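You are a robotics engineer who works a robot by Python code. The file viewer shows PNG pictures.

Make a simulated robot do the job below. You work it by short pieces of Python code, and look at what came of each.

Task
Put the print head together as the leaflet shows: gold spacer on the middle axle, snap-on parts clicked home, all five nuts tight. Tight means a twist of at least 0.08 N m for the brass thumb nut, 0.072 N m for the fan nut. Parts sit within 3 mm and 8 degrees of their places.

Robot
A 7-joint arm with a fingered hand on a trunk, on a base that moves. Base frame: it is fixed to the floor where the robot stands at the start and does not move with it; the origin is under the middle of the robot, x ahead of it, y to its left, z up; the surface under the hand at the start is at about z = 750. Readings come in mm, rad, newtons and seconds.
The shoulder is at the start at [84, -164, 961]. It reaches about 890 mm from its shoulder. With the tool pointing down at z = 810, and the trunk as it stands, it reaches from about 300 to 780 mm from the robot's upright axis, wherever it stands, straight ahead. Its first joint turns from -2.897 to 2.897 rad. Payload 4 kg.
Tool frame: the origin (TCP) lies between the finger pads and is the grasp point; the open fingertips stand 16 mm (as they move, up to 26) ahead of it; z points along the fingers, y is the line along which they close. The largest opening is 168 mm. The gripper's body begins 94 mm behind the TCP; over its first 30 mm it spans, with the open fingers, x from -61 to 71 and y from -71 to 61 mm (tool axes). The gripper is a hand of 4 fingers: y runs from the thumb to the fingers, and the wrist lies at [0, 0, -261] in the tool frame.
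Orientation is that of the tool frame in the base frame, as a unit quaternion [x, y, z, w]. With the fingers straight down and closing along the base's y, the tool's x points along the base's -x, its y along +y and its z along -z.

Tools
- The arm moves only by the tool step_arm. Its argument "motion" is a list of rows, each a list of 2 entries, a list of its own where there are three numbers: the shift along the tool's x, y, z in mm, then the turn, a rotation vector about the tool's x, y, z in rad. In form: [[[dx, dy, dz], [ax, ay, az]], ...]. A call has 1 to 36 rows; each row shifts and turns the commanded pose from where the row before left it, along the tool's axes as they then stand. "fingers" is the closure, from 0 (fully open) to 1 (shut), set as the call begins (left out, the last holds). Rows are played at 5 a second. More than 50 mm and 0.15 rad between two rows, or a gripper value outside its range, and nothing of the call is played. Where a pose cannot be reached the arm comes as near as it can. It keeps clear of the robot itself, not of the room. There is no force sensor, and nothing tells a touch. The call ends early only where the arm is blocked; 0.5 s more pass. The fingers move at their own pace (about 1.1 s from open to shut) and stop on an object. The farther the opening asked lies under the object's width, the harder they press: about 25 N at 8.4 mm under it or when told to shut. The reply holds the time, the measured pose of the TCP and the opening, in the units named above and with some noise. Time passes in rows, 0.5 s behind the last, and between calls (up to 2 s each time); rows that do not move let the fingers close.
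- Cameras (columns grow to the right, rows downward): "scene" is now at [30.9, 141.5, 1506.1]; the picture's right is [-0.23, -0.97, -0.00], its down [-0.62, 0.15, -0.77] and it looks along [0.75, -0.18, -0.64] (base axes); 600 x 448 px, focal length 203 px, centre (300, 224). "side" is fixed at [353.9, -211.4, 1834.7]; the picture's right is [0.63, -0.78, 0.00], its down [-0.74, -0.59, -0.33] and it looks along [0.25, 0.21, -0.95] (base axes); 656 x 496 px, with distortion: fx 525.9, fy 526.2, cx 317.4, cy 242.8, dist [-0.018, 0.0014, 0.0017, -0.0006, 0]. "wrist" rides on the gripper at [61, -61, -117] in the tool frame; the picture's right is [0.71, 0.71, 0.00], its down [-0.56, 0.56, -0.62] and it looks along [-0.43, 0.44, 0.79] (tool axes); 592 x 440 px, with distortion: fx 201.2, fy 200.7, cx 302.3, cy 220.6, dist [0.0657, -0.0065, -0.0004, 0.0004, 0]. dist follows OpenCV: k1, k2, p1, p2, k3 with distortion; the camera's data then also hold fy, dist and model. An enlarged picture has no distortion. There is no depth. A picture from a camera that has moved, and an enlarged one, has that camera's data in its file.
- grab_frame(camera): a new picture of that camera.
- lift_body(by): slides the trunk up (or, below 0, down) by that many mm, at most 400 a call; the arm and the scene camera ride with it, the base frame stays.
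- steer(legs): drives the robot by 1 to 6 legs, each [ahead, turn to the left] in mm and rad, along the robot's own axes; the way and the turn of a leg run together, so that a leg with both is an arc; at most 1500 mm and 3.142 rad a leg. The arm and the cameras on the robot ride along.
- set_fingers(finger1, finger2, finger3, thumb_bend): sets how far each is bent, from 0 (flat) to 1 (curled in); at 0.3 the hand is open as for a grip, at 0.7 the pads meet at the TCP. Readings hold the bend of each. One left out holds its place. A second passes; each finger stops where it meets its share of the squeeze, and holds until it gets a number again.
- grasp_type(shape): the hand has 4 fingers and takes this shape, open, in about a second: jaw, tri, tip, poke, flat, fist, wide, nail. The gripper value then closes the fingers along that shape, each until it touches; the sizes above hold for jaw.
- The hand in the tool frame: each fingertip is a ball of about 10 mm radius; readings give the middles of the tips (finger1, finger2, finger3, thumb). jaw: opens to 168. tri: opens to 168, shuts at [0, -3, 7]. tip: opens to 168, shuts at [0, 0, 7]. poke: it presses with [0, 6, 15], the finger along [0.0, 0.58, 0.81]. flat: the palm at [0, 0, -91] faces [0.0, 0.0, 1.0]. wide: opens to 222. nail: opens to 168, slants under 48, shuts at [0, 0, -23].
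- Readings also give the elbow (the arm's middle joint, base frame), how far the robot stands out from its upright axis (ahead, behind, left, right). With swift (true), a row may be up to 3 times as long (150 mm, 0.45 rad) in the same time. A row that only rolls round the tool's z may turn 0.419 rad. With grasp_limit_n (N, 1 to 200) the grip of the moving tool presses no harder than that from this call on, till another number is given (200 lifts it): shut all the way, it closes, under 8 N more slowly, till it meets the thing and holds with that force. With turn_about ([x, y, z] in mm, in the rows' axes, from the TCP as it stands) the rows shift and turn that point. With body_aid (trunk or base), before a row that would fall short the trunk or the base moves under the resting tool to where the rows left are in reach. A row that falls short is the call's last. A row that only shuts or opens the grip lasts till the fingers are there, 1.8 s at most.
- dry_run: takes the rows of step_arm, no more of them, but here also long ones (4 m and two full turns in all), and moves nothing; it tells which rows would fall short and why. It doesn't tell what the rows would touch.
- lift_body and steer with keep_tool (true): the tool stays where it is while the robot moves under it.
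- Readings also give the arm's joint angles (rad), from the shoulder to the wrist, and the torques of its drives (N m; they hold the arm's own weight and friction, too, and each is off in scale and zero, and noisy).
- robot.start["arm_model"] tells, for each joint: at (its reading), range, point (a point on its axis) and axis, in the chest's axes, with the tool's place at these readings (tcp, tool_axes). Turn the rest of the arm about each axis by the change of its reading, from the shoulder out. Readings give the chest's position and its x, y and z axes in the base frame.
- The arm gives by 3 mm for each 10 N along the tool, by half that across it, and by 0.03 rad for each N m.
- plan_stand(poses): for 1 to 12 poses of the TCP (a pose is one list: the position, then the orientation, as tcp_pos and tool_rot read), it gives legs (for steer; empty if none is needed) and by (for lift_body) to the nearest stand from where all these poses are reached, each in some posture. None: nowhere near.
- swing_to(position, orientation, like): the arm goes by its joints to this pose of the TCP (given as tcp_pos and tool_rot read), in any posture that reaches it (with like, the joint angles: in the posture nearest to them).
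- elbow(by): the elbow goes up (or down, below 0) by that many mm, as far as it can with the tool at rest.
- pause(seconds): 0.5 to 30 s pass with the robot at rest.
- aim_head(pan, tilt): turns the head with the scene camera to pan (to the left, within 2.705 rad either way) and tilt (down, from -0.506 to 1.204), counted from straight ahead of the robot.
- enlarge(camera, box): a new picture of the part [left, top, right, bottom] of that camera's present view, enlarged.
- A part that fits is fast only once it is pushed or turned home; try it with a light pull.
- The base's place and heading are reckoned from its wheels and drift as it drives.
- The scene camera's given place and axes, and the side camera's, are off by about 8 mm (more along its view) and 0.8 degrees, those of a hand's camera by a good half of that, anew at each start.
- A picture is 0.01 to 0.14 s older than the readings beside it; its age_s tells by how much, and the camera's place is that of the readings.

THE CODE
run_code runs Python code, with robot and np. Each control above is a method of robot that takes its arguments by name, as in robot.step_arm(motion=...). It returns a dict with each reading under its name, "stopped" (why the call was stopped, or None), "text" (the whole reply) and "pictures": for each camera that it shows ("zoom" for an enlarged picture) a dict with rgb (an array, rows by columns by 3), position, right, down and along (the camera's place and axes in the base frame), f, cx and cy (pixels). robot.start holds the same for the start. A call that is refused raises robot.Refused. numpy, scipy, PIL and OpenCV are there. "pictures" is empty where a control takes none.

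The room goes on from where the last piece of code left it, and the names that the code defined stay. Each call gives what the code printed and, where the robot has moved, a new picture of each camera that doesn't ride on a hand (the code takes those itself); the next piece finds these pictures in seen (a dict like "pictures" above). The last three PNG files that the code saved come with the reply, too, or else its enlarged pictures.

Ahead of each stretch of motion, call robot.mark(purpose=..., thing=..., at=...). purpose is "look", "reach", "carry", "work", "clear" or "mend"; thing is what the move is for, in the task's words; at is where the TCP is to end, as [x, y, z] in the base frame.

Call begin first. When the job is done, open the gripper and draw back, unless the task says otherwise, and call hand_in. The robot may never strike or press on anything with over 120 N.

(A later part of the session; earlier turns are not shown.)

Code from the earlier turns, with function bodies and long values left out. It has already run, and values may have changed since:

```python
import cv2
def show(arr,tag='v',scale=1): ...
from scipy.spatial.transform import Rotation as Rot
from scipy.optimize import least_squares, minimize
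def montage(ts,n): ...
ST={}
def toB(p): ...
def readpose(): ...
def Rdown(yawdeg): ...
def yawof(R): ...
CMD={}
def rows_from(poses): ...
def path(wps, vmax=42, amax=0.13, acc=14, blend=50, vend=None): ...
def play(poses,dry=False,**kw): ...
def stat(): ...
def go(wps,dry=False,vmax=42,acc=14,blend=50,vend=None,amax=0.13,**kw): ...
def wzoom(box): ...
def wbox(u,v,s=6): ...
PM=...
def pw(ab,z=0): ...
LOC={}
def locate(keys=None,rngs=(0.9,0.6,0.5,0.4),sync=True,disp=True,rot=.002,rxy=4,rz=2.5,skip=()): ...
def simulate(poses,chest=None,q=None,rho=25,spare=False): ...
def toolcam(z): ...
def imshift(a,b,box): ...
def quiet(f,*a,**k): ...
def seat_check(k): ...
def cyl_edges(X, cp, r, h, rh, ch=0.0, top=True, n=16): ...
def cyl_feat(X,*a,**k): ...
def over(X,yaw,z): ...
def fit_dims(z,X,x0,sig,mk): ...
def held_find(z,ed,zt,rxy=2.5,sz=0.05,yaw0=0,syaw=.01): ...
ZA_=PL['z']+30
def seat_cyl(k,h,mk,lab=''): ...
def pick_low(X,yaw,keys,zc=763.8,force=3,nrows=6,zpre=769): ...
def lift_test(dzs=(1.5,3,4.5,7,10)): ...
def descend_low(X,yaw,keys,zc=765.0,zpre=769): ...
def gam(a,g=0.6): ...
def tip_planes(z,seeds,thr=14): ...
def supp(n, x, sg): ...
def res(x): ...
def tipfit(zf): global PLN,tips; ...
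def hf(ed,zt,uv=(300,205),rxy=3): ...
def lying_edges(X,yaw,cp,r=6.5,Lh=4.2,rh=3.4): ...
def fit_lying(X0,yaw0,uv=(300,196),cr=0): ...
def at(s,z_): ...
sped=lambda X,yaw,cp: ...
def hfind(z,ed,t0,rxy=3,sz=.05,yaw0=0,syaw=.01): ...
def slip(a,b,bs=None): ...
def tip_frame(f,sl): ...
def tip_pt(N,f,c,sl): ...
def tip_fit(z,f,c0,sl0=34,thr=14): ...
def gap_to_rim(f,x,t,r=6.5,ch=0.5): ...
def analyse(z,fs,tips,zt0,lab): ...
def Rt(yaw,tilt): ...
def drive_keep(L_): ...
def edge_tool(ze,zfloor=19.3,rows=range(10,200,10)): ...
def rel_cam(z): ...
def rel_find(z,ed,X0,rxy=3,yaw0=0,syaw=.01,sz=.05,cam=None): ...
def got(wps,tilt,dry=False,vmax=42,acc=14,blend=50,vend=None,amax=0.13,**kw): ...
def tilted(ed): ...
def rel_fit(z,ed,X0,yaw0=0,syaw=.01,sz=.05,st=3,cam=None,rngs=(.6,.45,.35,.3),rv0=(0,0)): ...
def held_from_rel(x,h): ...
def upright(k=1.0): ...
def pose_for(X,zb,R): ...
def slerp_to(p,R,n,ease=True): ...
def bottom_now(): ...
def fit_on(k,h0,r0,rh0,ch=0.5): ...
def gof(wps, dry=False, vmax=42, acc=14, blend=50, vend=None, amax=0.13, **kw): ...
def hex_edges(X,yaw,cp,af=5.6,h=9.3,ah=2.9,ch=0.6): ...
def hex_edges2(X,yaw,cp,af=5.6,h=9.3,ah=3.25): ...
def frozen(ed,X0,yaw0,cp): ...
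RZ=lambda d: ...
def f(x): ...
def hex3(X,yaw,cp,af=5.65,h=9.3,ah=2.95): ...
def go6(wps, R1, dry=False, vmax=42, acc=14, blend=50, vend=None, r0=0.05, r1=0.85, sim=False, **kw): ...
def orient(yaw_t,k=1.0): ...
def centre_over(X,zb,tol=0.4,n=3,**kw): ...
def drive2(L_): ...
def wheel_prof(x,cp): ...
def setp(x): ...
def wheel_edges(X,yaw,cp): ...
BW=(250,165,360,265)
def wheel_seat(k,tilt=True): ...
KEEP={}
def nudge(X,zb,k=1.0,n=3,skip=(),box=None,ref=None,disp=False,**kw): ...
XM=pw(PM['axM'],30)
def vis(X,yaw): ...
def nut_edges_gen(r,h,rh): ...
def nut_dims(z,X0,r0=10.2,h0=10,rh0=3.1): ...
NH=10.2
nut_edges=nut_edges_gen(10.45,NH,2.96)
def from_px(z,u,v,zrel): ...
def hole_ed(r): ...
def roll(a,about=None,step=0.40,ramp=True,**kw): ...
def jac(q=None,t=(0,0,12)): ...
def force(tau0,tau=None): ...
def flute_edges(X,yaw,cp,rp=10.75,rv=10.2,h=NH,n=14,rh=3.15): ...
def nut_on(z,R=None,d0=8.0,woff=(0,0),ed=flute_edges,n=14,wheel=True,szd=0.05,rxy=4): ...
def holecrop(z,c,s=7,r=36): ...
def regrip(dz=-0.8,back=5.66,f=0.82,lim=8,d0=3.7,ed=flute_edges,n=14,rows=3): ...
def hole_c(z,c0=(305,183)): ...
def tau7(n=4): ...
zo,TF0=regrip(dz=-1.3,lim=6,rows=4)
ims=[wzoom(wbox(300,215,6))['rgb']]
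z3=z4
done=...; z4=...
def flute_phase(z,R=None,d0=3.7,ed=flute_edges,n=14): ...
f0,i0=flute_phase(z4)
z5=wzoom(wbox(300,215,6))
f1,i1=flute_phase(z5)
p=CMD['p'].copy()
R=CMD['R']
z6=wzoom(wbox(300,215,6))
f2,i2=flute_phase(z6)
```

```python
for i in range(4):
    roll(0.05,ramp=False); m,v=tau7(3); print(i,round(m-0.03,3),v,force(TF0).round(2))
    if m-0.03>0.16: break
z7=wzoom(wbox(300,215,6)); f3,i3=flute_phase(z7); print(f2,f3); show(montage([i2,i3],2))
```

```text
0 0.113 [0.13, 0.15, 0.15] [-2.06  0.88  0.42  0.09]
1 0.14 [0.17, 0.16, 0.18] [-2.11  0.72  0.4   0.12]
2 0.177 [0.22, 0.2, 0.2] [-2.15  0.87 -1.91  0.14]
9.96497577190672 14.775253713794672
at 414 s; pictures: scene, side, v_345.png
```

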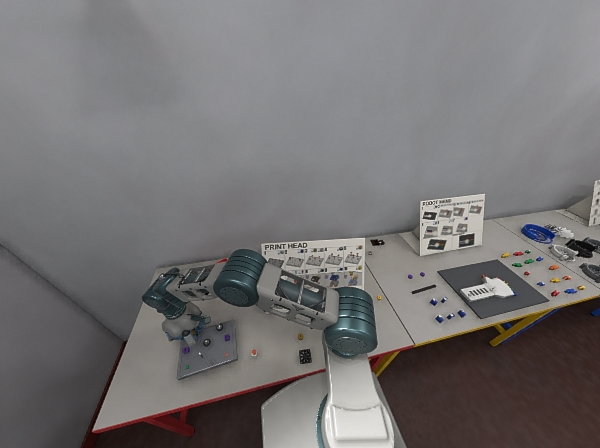

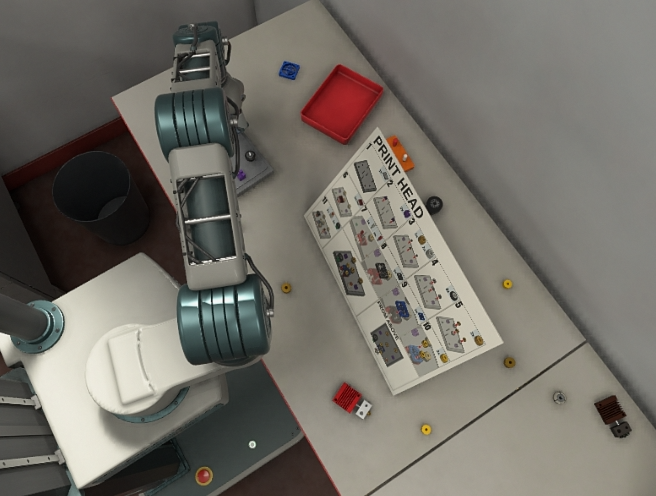

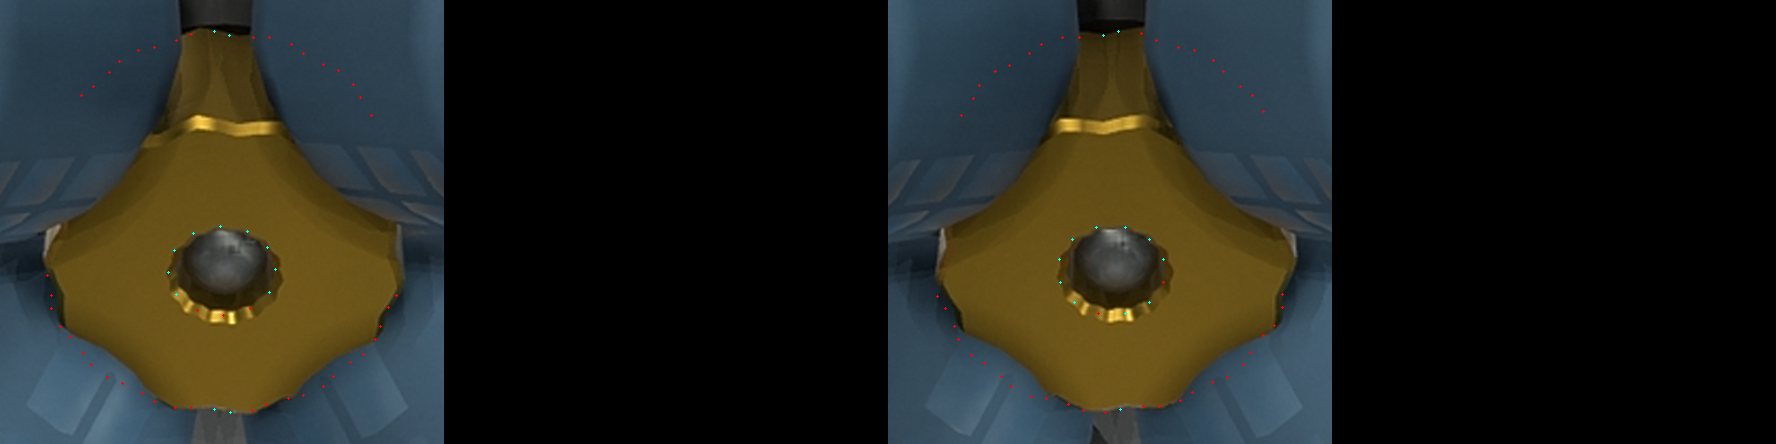

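```python
robot.mark(purpose='clear',thing='first brass thumb nut',at=list(toB(CMD['p']+[0,0,3])))
p=CMD['p'].copy(); R=CMD['R']
play([(p,R),(p+[0,0,1],R),(p+[0,0,3.5],R)],fingers=0.79); stat()
LOC['bias']=np.array([-2.5,0,0]); locate(sync=False,disp=True,skip=('axL',),rxy=5)
z=wzoom(wbox(300,205,6)); x,im=nut_on(z,d0=7,wheel=False)
def axis_depth(x,k):
    # slide the measured point along its ray till it is nearest to the axle's axis
    Rl=LOC['R']@CMD['R'].T; c=LOC['p']+Rl@rel_cam(z)['position']; P=LOC['p']+Rl@x[:3]; d=P-c; A=pw(PM[k],0); t=((A-c)[:2]@d[:2])/(d[:2]@d[:2]); Q=c+t*d
    print('top over plate',round(Q[2]-A[2],2),'lateral miss',(Q-A)[:2].round(2),'depth under TCP',round(LOC['p'][2]-Q[2],2)); return Q
axis_depth(x,'axL'); show(montage([z['rgb'],im],2))
```

```text
t 415.4 read-cmd [2.92 0.35 1.02] [-0.05 -0.47 -0.44] cmd [725.88 347.47 809.9 ] 91.7 w 36.5 tips [-0.4, 25.6, 6.7] [0.9, -27.0, 6.3] 
 q [0.211, -1.377, 1.058, 1.117, 0.012, 0.963, -0.771] tau [-0.77, 0.3, -16.6, -5.54, 0.05, 0.14, 0.03] chest z 1108.3
sight [726.37 349.2  810.71] yaw 91.05 tilt [ 0.52 -0.11] | -cmd [0.49 1.72 0.81] -0.61 | -read [-2.43  1.38 -0.22] 
   fix [-3.32  1.38  0.02 -0.09  0.02 -0.13] sd [0.21 0.19 0.12] {'axM': 25, 'axR': 23, 'stA': 36, 'pegG': 30} rms 0.5
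nut rel [-1.72 -0.88 -7.01] tool [ 1.74 -0.83  7.01] flute 11.9 score 0.43 
top over plate 30.93 lateral miss [-0.  0.] depth under TCP 5.98
at 415 s; pictures: scene, side, loc_346.png, v_347.png
```

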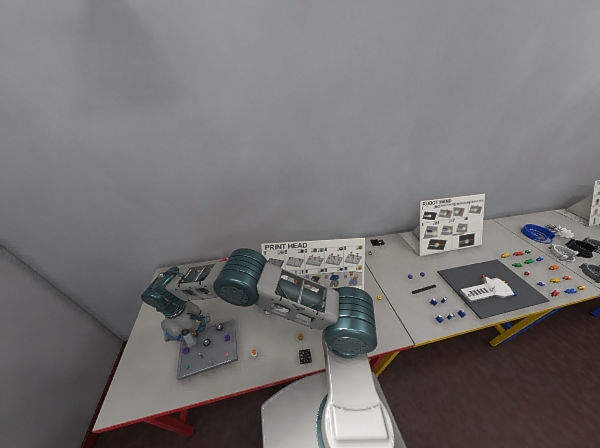

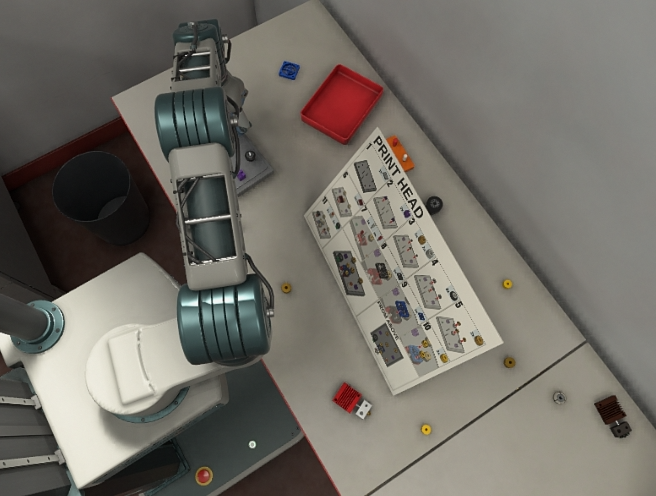

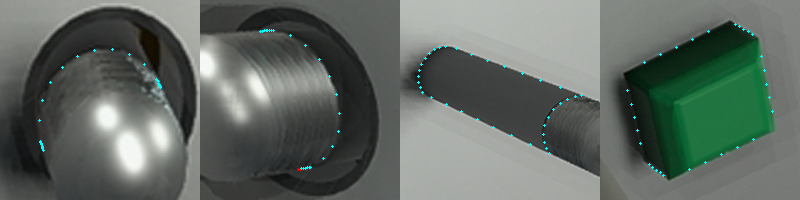

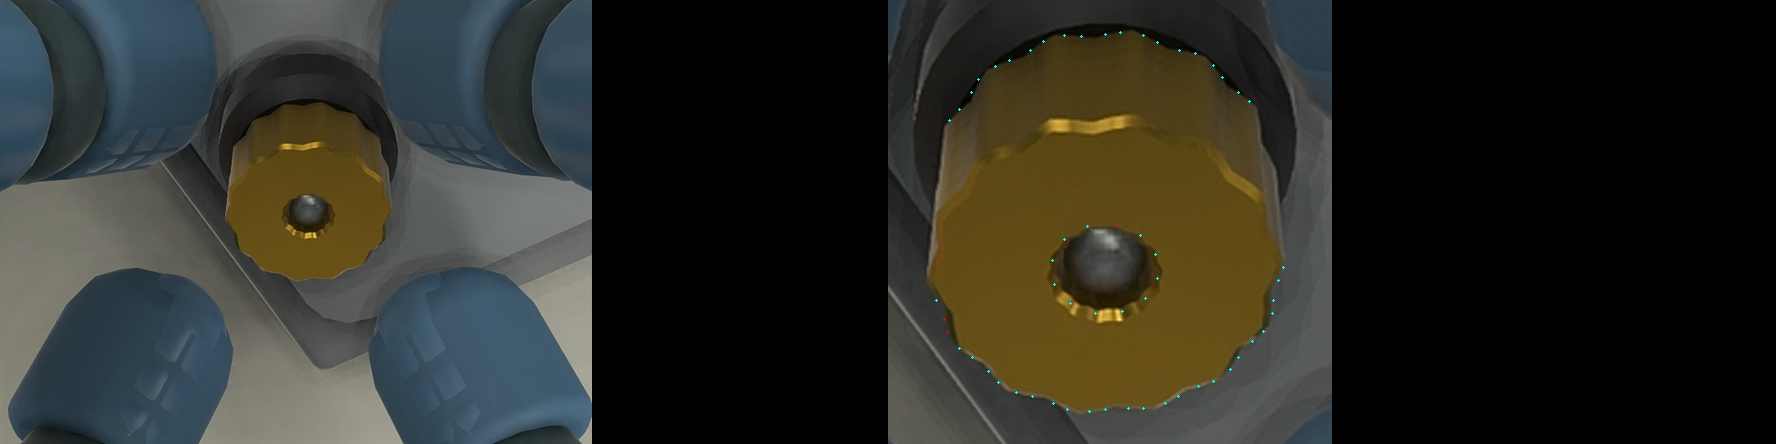

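```python
B2=np.array([526.7,12.7,757.8]); CMD['p']=LOC['p'].copy(); p=CMD['p']; y0=yawof(CMD['R'])
for yw in (27,117):
    wps=[(np.r_[p[:2],850],y0),(np.r_[B2[:2]+[-2,4],850],yw),(np.r_[B2[:2],792],yw)]
    ps=path(wps,vmax=44,acc=12,blend=30,vend=5,amax=0.145); print(len(ps)); ps2=ps+[(np.r_[B2[:2],766],Rdown(yw))]; simulate(ps2,rho=27); print(robot.dry_run(motion=rows_from(ps2))['text'])
```

```text
15
sim: end q [ 1.26 -1.98  0.67  2.18  0.    0.29 -0.09] err 0.0 min clearance (arm-leaf, arm-wall, hand-leaf, hand-wall) [138. 320.  48. 324.] at end [138. 410.  48. 414.]
every row is in reach
fingertips at the last pose, as now bent (base frame): [[512.0, 42.0, 759.0], [548.0, 30.0, 759.0], [536.0, -6.0, 759.0], [500.0, 6.0, 760.0]]
15
sim: end q [ 1.21 -1.93  0.66  2.22  0.    0.27 -1.65] err 0.0 min clearance (arm-leaf, arm-wall, hand-leaf, hand-wall) [138. 320.  48. 324.] at end [138. 409.  48. 414.]
every row is in reach
fingertips at the last pose, as now bent (base frame): [[500.0, 6.0, 759.0], [512.0, 42.0, 759.0], [548.0, 30.0, 759.0], [536.0, -6.0, 760.0]]
at 415 s; pictures: scene, side
```

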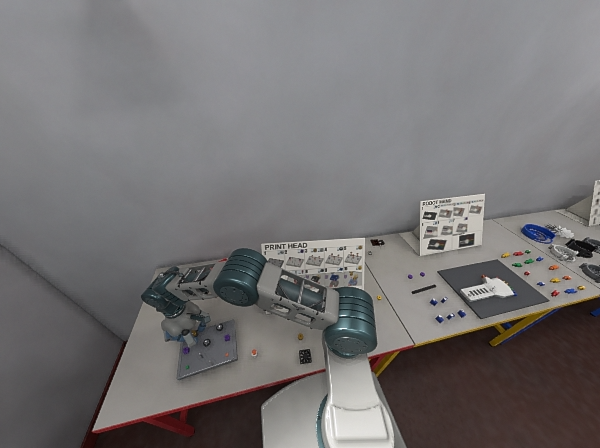

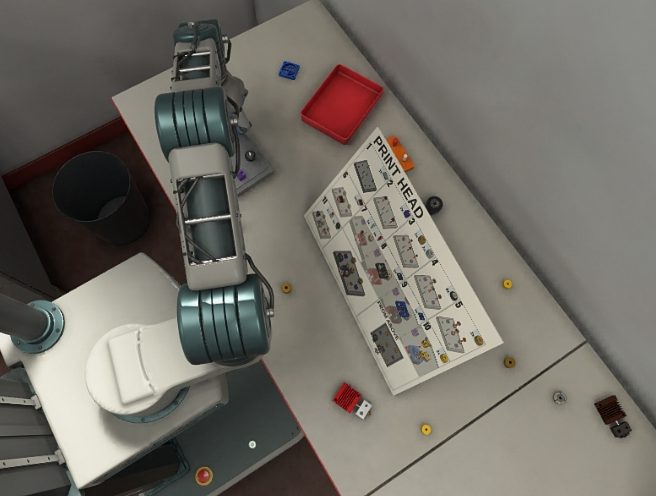

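```python
zN=wzoom(wbox(255,180,6)); zF=wzoom(wbox(262,232,6)); print(ST['fingertips'])
def grid(I,step=50):
    I=I.copy()
    for x in range(0,I.shape[1],step): cv2.line(I,(x,0),(x,6),(255,255,0),1); cv2.putText(I,str(x),(x+1,16),0,0.35,(255,255,0),1)
    for y in range(0,I.shape[0],step): cv2.line(I,(0,y),(6,y),(255,255,0),1); cv2.putText(I,str(y),(8,y+4),0,0.35,(255,255,0),1)
    return I
show(montage([cv2.resize(grid(gam(z_['rgb'])),None,fx=1.6,fy=1.6,interpolation=cv2.INTER_CUBIC) for z_ in (zN,zF)],2))
```

```text
[[26.6, 0.3, 6.6], [-0.4, 25.6, 6.7], [-27.1, 0.2, 7.0], [0.9, -27.0, 6.3]]
at 415 s; pictures: v_348.png
```

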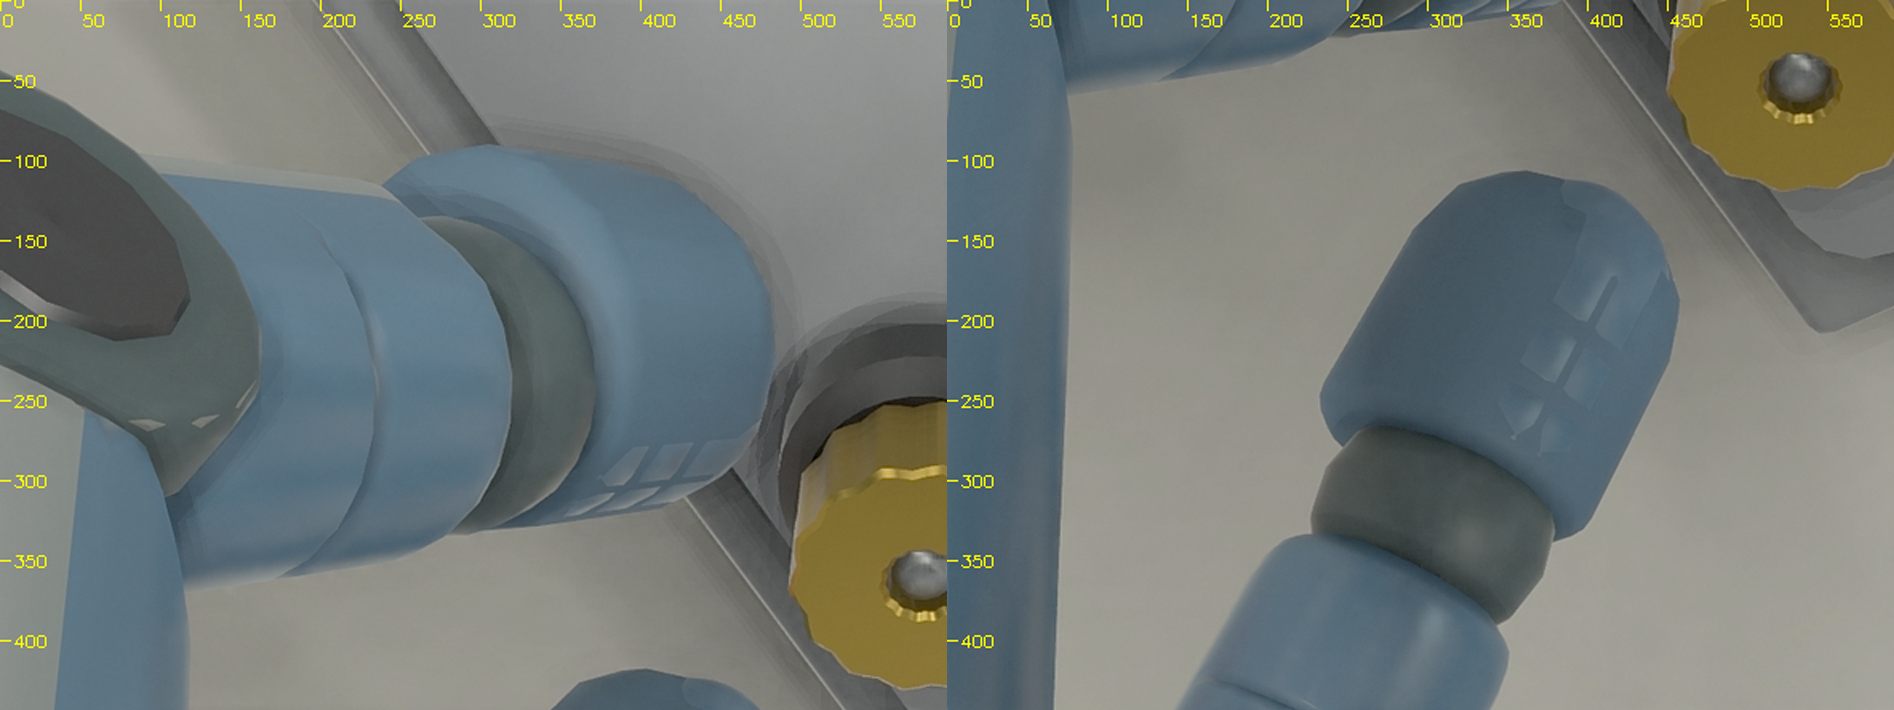

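```python
def rayd(c,u,v):
    d=np.array(c['along'])+np.array(c['right'])*(u-c['cx'])/c['f']+np.array(c['down'])*(v-c['cy'])/c['f']; return d/np.linalg.norm(d)
cN,cF=toolcam(zN),toolcam(zF); R0=Rdown(0); eN=R0@np.array([0,-1.,0]); eF=R0@np.array([-1.,0,0])
lines=[(cN,eN,[(316,91),(412,109),(325,328),(419,315)]),(cF,eF,[(289,145),(236,238),(451,225),(402,322)])]
tips=[(cN,eN,[(450,128),(475,175),(485,205),(481,250),(466,281)]),(cF,eF,[(321,115),(361,106),(410,115),(445,150),(457,188)])]
def res(x):
    rc,zc,R,al,l1,l2=x; out=[]
    for (c,e,pts),l in zip(lines,(l1,l2)):
        C=e*rc+[0,0,-zc]+np.cross([0,0,1],e)*l; ax=e*np.sin(al)+[0,0,np.cos(al)]
        for u,v in pts: n=np.cross(rayd(c,u,v),ax); out.append(abs((C-c['position'])@n)/np.linalg.norm(n)-R)
    for (c,e,pts),l in zip(tips,(l1,l2)):
        C=e*rc+[0,0,-zc]+np.cross([0,0,1],e)*l
        for u,v in pts: out.append(np.linalg.norm(np.cross(rayd(c,u,v),C-c['position']))-R)
    return np.r_[out,l1,l2]
s=least_squares(res,[30,6,12,.7,0,0]); print(s.x,np.degrees(s.x[3]),s.fun.round(2))
rc,zc,Rb,al=s.x[:4]; ax=eF*np.sin(al)+[0,0,np.cos(al)]; C=eF*rc+[0,0,-zc]
for u,v in [(233,250),(395,332)]:
    d=rayd(cF,u,v); A=np.c_[d,-ax]; t=np.linalg.lstsq(A,C-cF['position'],rcond=None)[0]; print('rim along axis',t[1])
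```

```text
[31.2   8.03 12.34  0.61  0.16 -0.42] 34.86630892444723 [-0.05 -0.26 -0.03 -0.15  0.26  0.02 -0.06 -0.01  0.34 -0.41 -0.08  0.09  0.25  0.24 -0.18  0.04 -0.05  0.05  0.16 -0.42]
rim along axis 15.95515607428287
rim along axis 15.603490476878678
at 415 s; pictures: none, as the robot has not moved
```

```python
YN=117.
robot.mark(purpose='reach',thing='second brass thumb nut',at=list(toB(np.r_[B2[:2],767.])))
wps=[(np.r_[p[:2],850],y0),(np.r_[B2[:2]+[-2,4],850],YN),(np.r_[B2[:2],792],YN)]
go(wps,vmax=44,acc=12,blend=30,vend=5,amax=0.145)
w=robot.grab_frame(camera='wrist')['pictures']['wrist']; z=wzoom(wbox(300,190,6))
ZF=749.6   # table height in the camera's terms
rz=ZF+NH-readpose()[0][2]; print(rz)
x,im=rel_find(z,nut_edges,[0,0,rz],rxy=6,sz=0.1)
show(montage([w['rgb'],z['rgb'],im],3))
```

```text
t 419.3 read-cmd [-2.36  0.57 -1.53] [-0.2  -0.43 -0.8 ] cmd [526.7  12.7 792. ] 117.0 w 36.7 tips [-0.4, 25.6, 6.7] [0.9, -27.0, 6.3] 
 q [1.164, -1.913, 0.518, 2.29, 0.007, 0.328, -1.62] tau [-0.36, 0.03, -10.23, -2.49, 0.07, 0.07, 0.03] chest z 1100.7
-30.66670878225068
rel [  5.29  -1.01 -30.69   0.  ] along tool [-4.25 -3.3  30.69] n 41 rms 1.28
at 419 s; pictures: scene, side, v_349.png
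```

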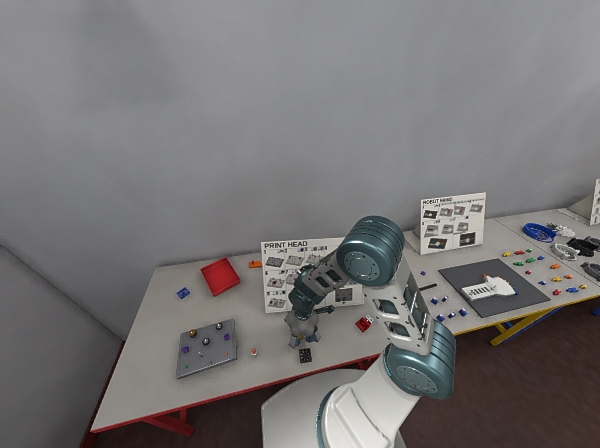

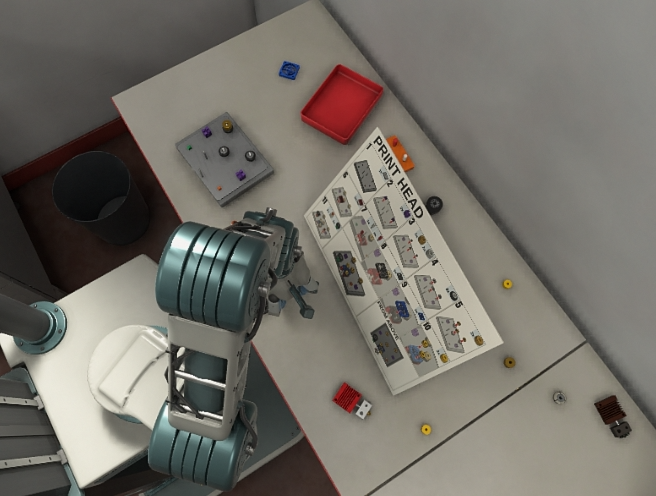

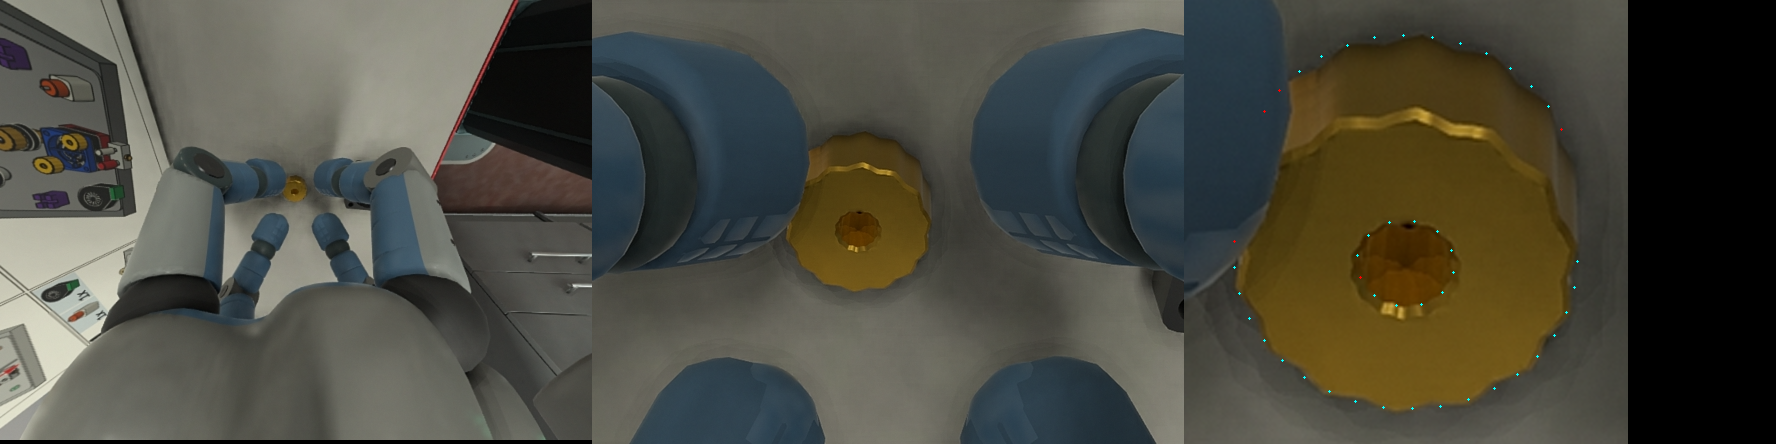

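```python
KEEP['leaf_above']=wzoom([0,20,160,230]); 
p=CMD['p'].copy(); R=CMD['R']; d=np.r_[x[:2]*0.85,-24.2]
play([(p+[d[0]*a,d[1]*a,d[2]*b],R) for a,b in ((.45,.15),(.85,.42),(1,.72),(1,.92),(1,1))],fingers=0.79); stat()
z=wzoom(wbox(300,205,6)); rz=ZF+NH-readpose()[0][2]; print(rz)
x,im=rel_find(z,nut_edges,[0,0,rz],rxy=4,sz=0.1); show(montage([z['rgb'],im,KEEP['leaf_above']['rgb']],3)); print(ST['fingertips']); TF0=np.array(ST['joint torques'])
```

```text
t 420.6 read-cmd [-3.15  2.06 -1.53] [-0.23 -0.31 -0.8 ] cmd [531.19  11.84 767.8 ] 117.0 w 36.7 tips [-0.4, 25.6, 6.7] [0.9, -27.0, 6.3] 
 q [1.147, -1.89, 0.607, 2.264, 0.007, 0.269, -1.623] tau [-0.93, 0.21, -9.66, -2.65, -0.11, -0.14, 0.03] chest z 1100.8
-6.467993527624458
rel [ 1.01 -1.29 -6.52  0.  ] along tool [-0.32 -1.61  6.52] n 41 rms 1.46
[[26.6, 0.3, 6.6], [-0.4, 25.6, 6.7], [-27.1, 0.2, 7.0], [0.9, -27.0, 6.3]]
at 421 s; pictures: scene, side, v_350.png
```

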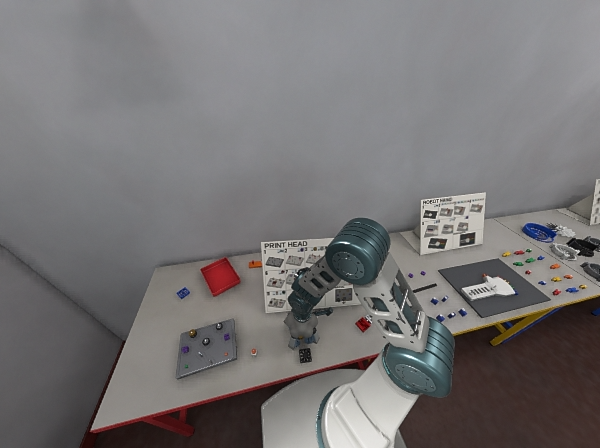

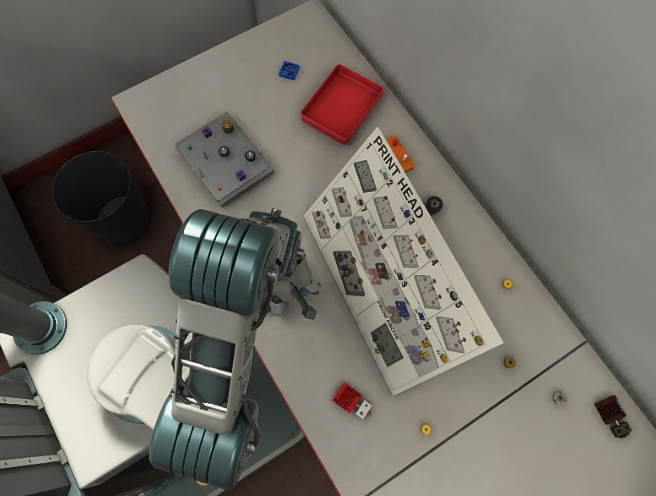

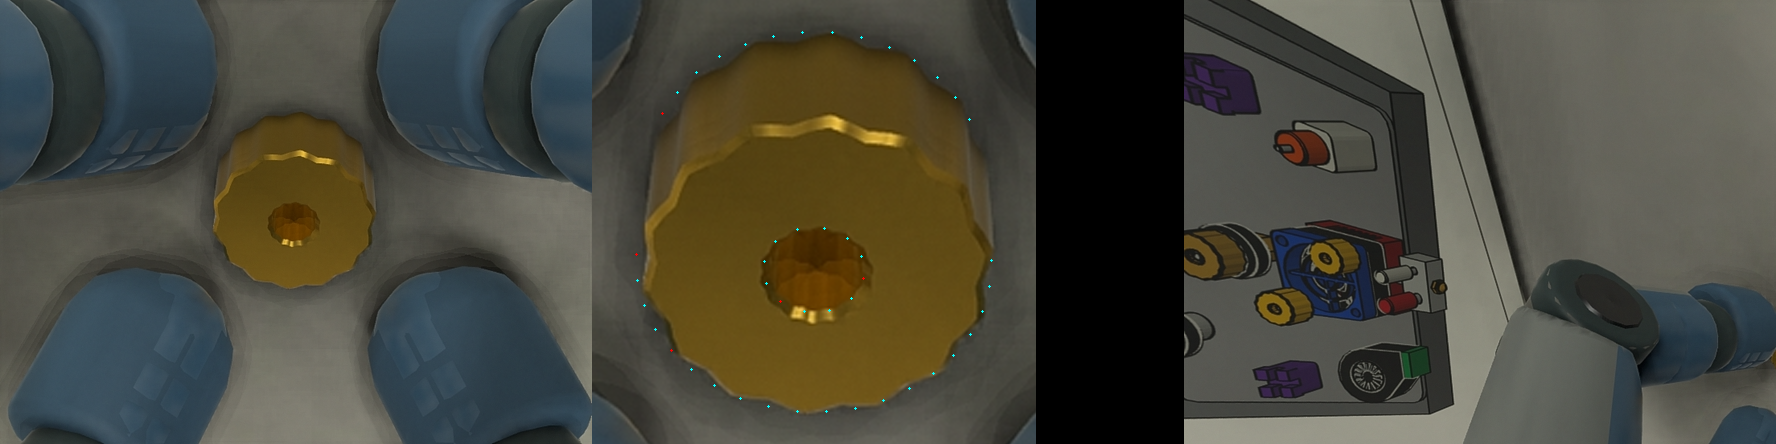

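```python
p=CMD['p']+[0.9,-0.9,0]
play(slerp_to(p,CMD['R'],2)+[(p,CMD['R'])]*4,fingers=1.0,grasp_limit_n=7); stat(); print(ST['fingertips'],ST['bend'])
za=wzoom(wbox(300,205,6))
robot.mark(purpose='carry',thing='second brass thumb nut',at=list(toB(pw(PM['axM'],41))))
play([(p+[0,0,d],CMD['R']) for d in (1,2.5,4.5,7)]); stat(); print(ST['fingertips'],ST['bend'])
zb=wzoom(wbox(300,205,6)); print(imshift(za,zb,BW))
x,im=rel_find(zb,hole_ed(3.15),[0,0,-7.2],rxy=2.5,sz=0.02); show(montage([za['rgb'],zb['rgb'],im],3))
```

```text
t 422.1 read-cmd [-2.65  1.16 -0.03] [-0.2  -0.43 -0.8 ] cmd [532.09  10.94 767.8 ] 117.0 w 15.9 tips [-0.1, 18.4, 6.1] [-0.4, -15.4, 6.2] 
 q [1.192, -1.925, 0.628, 2.229, 0.007, 0.279, -1.635] tau [0.19, 0.08, -10.17, -1.81, 0.03, 0.11, 0.0] chest z 1101.8
[[16.1, 0.0, 5.9], [-0.1, 18.4, 6.1], [-17.4, -0.2, 6.9], [-0.4, -15.4, 6.2]] [0.67, 0.66, 0.66, 0.66]
t 423.3 read-cmd [-1.55  1.15 -1.63] [-0.2  -0.43 -0.8 ] cmd [532.09  10.94 774.8 ] 117.0 w 15.9 tips [-0.1, 18.4, 6.1] [-0.4, -15.4, 6.2] 
 q [1.19, -1.925, 0.6, 2.236, 0.007, 0.3, -1.632] tau [-0.45, 0.21, -10.85, -2.34, 0.06, 0.09, 0.0] chest z 1101.8
[[16.1, 0.0, 5.9], [-0.1, 18.4, 6.1], [-17.4, -0.2, 6.9], [-0.4, -15.4, 6.2]] [0.67, 0.66, 0.67, 0.66]
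(array([ 0.07, -0.05], dtype=float32), 0.9958503246307373)
rel [ 0.11  0.04 -7.2   0.  ] along tool [-0.12 -0.01  7.2 ] n 26 rms 0.85
at 423 s; pictures: scene, side, v_351.png
```

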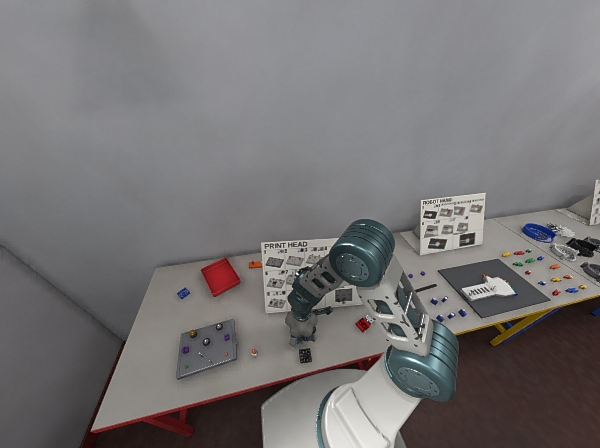

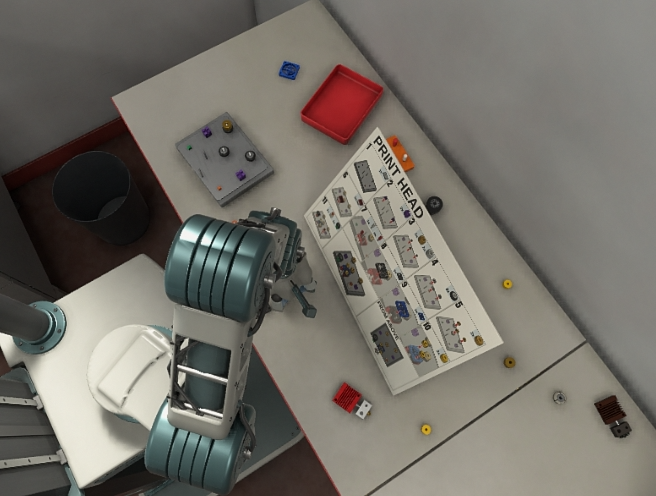

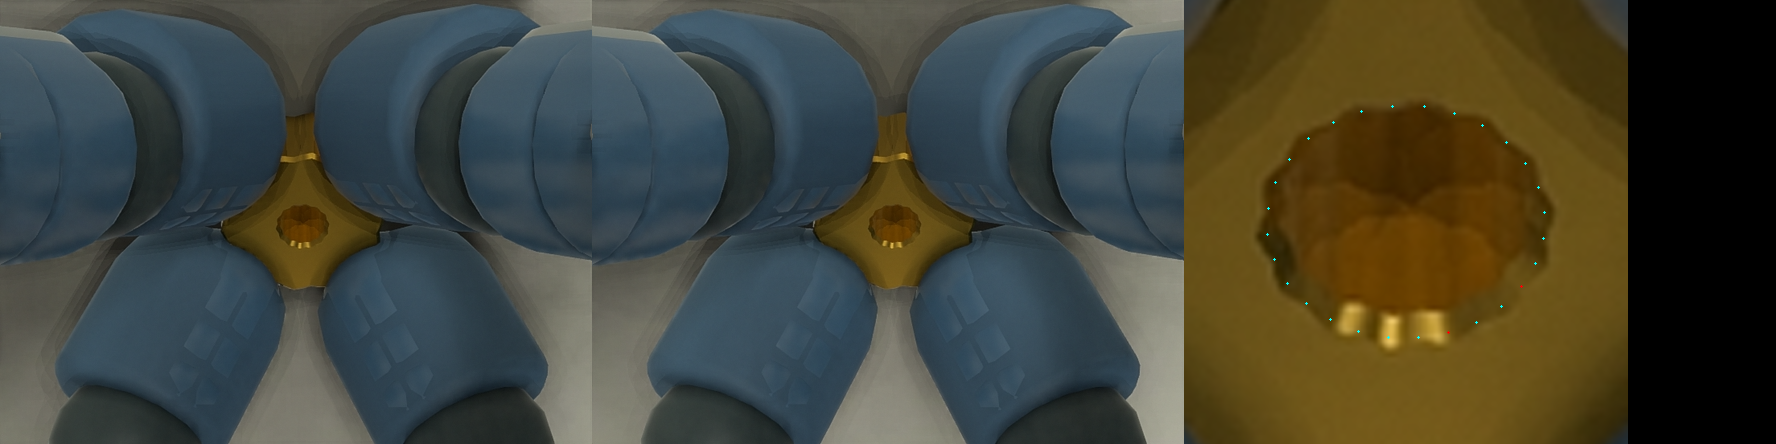

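```python
held_from_rel(np.r_[x,0,0],NH); YS=98.6
R=Rdown(YS); tp=pose_for(XM,ZA_+5.5,R); p=CMD['p']
wps=[(np.r_[p[:2]+[0,10],845],YN),(np.r_[tp[:2],845],YS),(tp,YS)]
ps=path(wps,vmax=32,acc=7,blend=32,vend=3); simulate(ps,rho=20); play(ps); stat(); TF0=np.array(ST['joint torques'])
zc=wzoom(wbox(300,205,6)); print(imshift(zb,zc,BW))
SK=('axM','axL')
LOC['bias']=np.array([-2,0,0]); locate(sync=False,disp=True,rxy=5,skip=SK)
print('off',bottom_now()-XM)
show(zc['rgb'])
```

```text
sim: end q [ 0.42 -1.62  0.9   1.33  0.    0.91 -0.86] err 0.0 min clearance (arm-leaf, arm-wall, hand-leaf, hand-wall) [141. 356.  53. 369.] at end [237. 356. 172. 369.]
t 427.3 read-cmd [1.08 0.82 0.18] [-0.03 -0.36 -0.73] cmd [674.36 313.91 826.7 ] 98.6 w 15.5 tips [-0.4, 16.3, 5.7] [0.3, -17.1, 6.3] 
 q [0.426, -1.634, 0.911, 1.321, 0.009, 0.906, -0.845] tau [-0.86, 0.3, -15.49, -5.57, 0.02, -0.06, 0.05] chest z 1102.4
(array([-2.07, -1.19], dtype=float32), 0.8948067426681519)
sight [672.33 316.04 826.27] yaw 97.87 tilt [0.62 0.16] | -cmd [-2.03  2.13 -0.43] -0.73 | -read [-3.11  1.3  -0.61] 
   fix [-2.81  0.27  0.7   0.05 -0.15 -0.08] sd [0.33 0.26 0.1 ] {'axR': 25, 'stB': 36, 'pegO': 30, 'clipR': 45, 'clipL': 6} rms 0.49
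off [-1.84  2.17  5.07]
at 427 s; pictures: scene, side, loc_352.png, v_353.png
```

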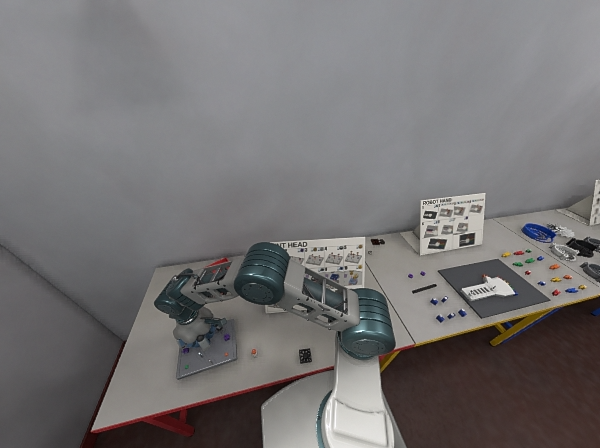

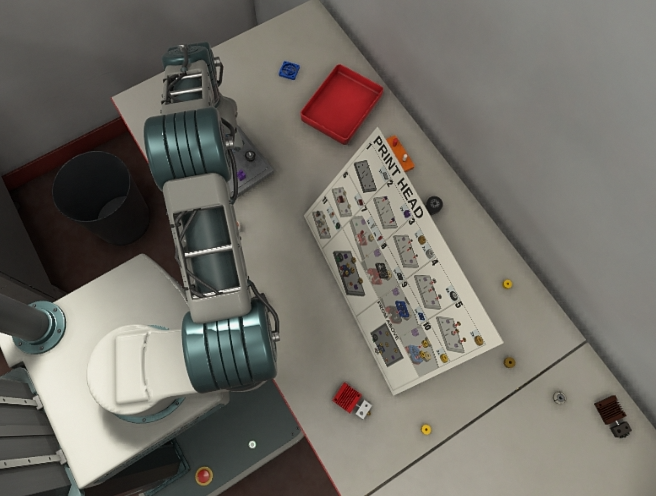

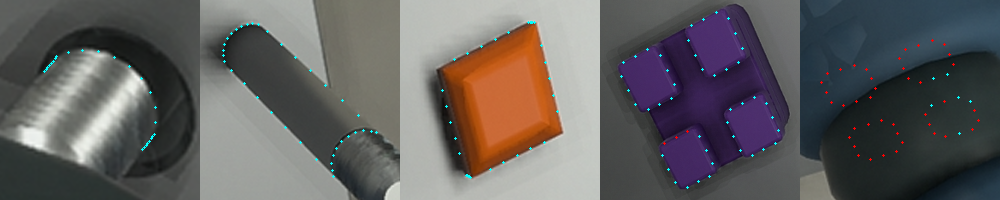

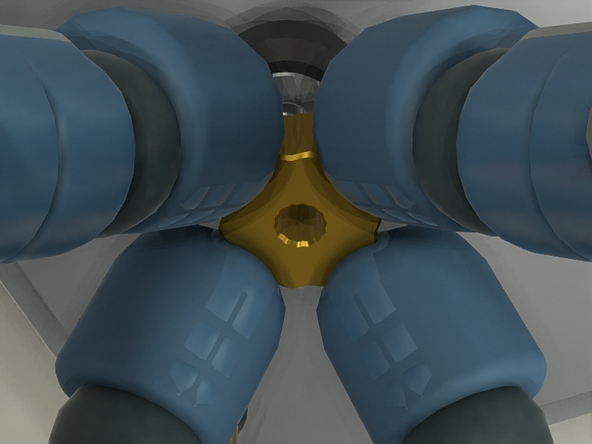

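```python
x,im=rel_find(zc,hole_ed(3.15),[0,0,-7.2],rxy=1.5,sz=0.02); held_from_rel(np.r_[x,0,0],NH)
SK=('axM','axL','clipL'); quiet(locate,sync=False,disp=False,skip=SK)
z=nudge(XM,ZA_+1.0,k=0.85,skip=SK,ref=zc); e=bottom_now()-XM
if np.hypot(*e[:2])<0.9:
    z=nudge(XM,ZA_-3,k=0.7,skip=SK,ref=zc); print(force(TF0).round(2))
show(z['rgb'])
```

```text
rel [ 0.24 -0.24 -7.2   0.  ] along tool [-0.2  -0.27  7.2 ] n 25 rms 0.88
off [0.77 0.07 0.98] wanted z 1.0 rms 0.56 tau [-0.35, -0.22, -16.0, -5.12, 0.12, -0.02, 0.05]
 shift in hand (array([0.24, 0.03], dtype=float32), 0.9933406114578247)
off [-0.35  0.61 -3.34] wanted z -3.0 rms 0.7 tau [-0.27, -0.22, -15.76, -5.16, 0.0, 0.06, 0.04]
 shift in hand (array([-0.12,  0.09], dtype=float32), 0.9942993521690369)
[ 0.6   0.5  -0.46 -0.01]
at 430 s; pictures: scene, side, loc_355.png, loc_356.png, v_357.png
```

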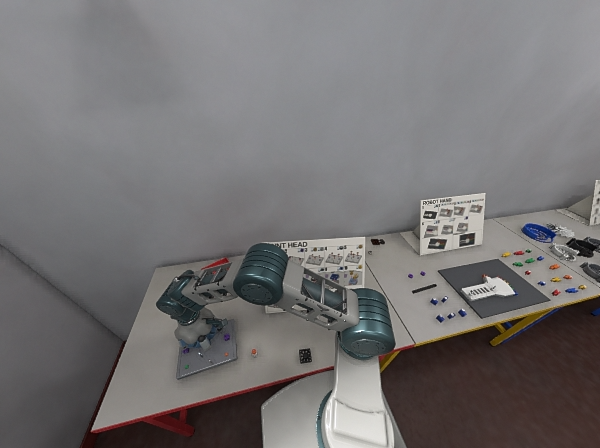

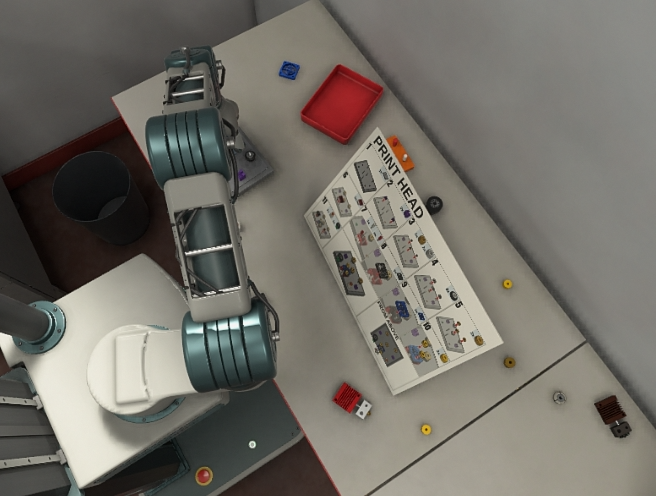

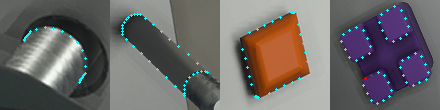

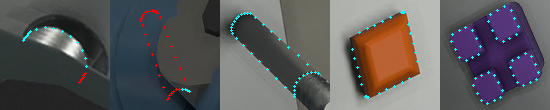

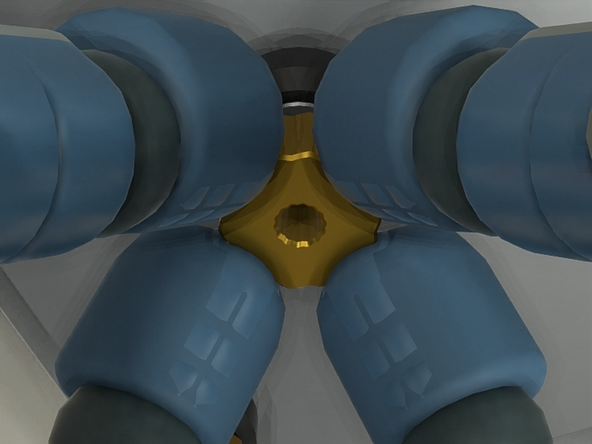

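```python
SK=('axM','axL','clipL','stA','axR')
z=nudge(XM,ZA_-7.6,k=0.6,skip=SK,ref=zc); print(force(TF0).round(2))
show(montage([z['rgb'],holecrop(z,(300,226))],2))
```

```text
off [ 0.17  0.32 -6.82] wanted z -7.6 rms 0.6 tau [0.21, -0.08, -14.73, -3.79, 0.05, 0.72, 0.03]
 shift in hand (array([-0.5 ,  2.68], dtype=float32), 0.958402156829834)
[ 2.05  2.55  0.39 -0.02]
at 431 s; pictures: scene, side, loc_358.png, v_359.png
```

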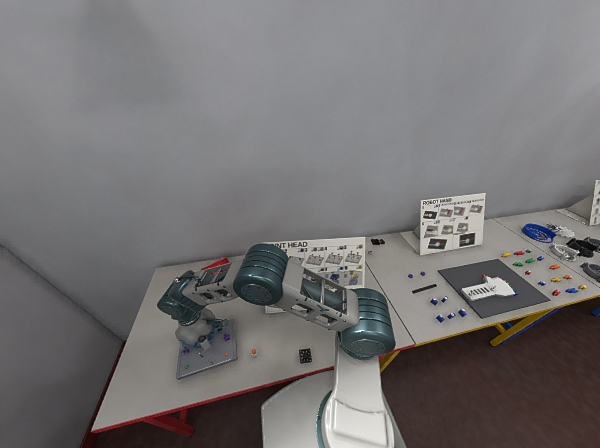

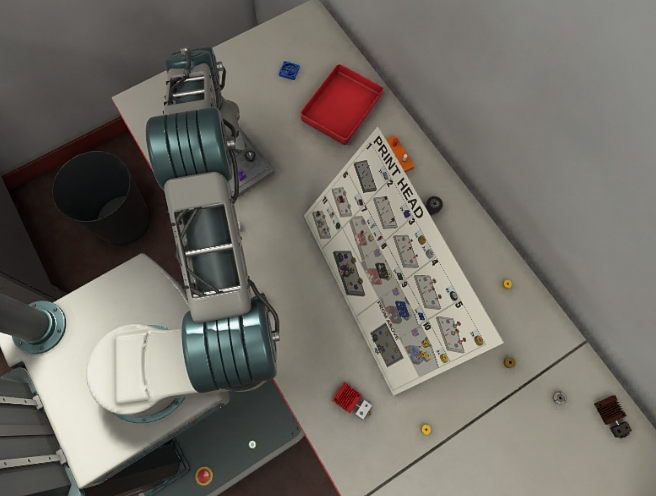

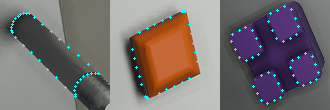

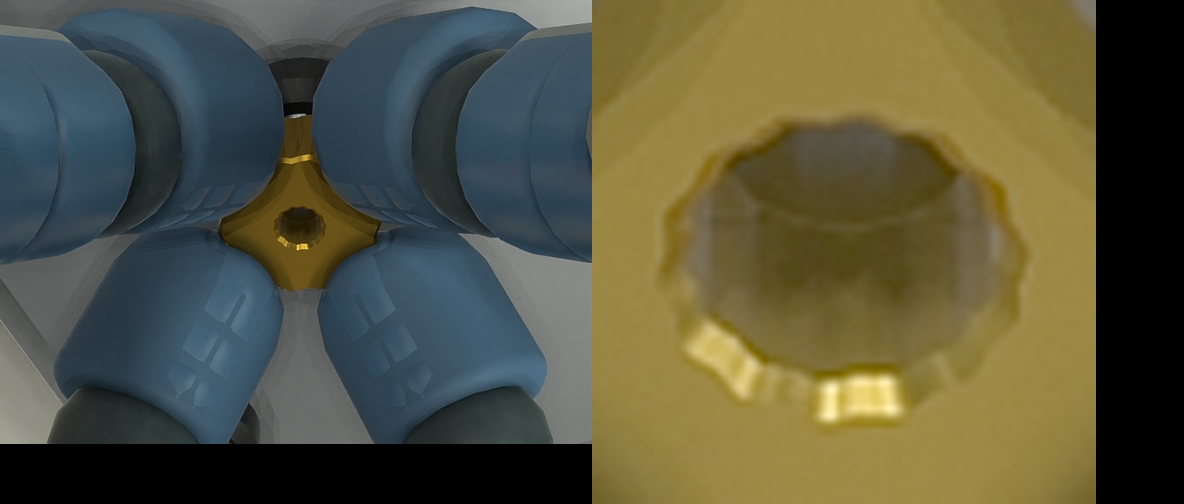

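```python
robot.mark(purpose='work',thing='second brass thumb nut',at=list(toB(pw(PM['axM'],36.5))))
dS=(pw(PM['stA'])-pw(PM['axM'])); dS/=np.linalg.norm(dS); TILT=Rot.from_rotvec(np.cross(dS,[0,0,1.])*np.radians(6)).as_matrix()
CMD['p']=LOC['p'].copy(); Rg=TILT@CMD['R']; Pg=pw(PM['axM'],29.8); q=Pg-Rg@np.array([0,0,6.7])
play([(CMD['p'].copy(),CMD['R'].copy())]+slerp_to(q,Rg,3),fingers=0.84); stat(); TF0=np.array(ST['joint torques'])
SK=('axM','axL','clipL'); locate(sync=False,disp=True,skip=SK); print('grip point off',LOC['p']+LOC['R']@[0,0,6.7]-Pg)
z=wzoom(wbox(300,215,6)); x,im=nut_on(z,d0=LOC['p'][2]-pw(PM['axM'],33.6)[2],wheel=False); axis_depth(x,'axM'); show(montage([z['rgb'],im],2))
```

```text
t 432.7 read-cmd [ 1.1  -2.55  0.91] [ 0.03 -0.29 -0.72] cmd [675.05 313.5  810.27] 98.4 w 26.3 tips [0.7, 22.6, 7.6] [0.0, -22.4, 7.7] 
 q [0.433, -1.548, 0.96, 1.3, -0.155, 0.888, -0.81] tau [0.04, -0.27, -15.99, -4.89, -0.19, -0.07, 0.02] chest z 1102.4
sight [673.86 311.42 809.71] yaw 97.71 tilt [-4.36  3.56] | -cmd [-1.19 -2.09 -0.56] -0.73 | -read [-2.29  0.46 -1.47] 
   fix [-1.87  1.9   0.63  0.   -0.03 -0.11] sd [0.28 0.22 0.15] {'stB': 36, 'pegO': 28, 'clipR': 47} rms 0.49
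grip point off [-1.14 -2.09 -0.57]
nut rel [ 0.35  2.8  -2.3 ] tool [-0.94  2.54  2.43] flute 20.2 score 0.61 
top over plate 33.8 lateral miss [-0.29  0.16] depth under TCP 2.1
at 433 s; pictures: scene, side, loc_360.png, v_361.png
```

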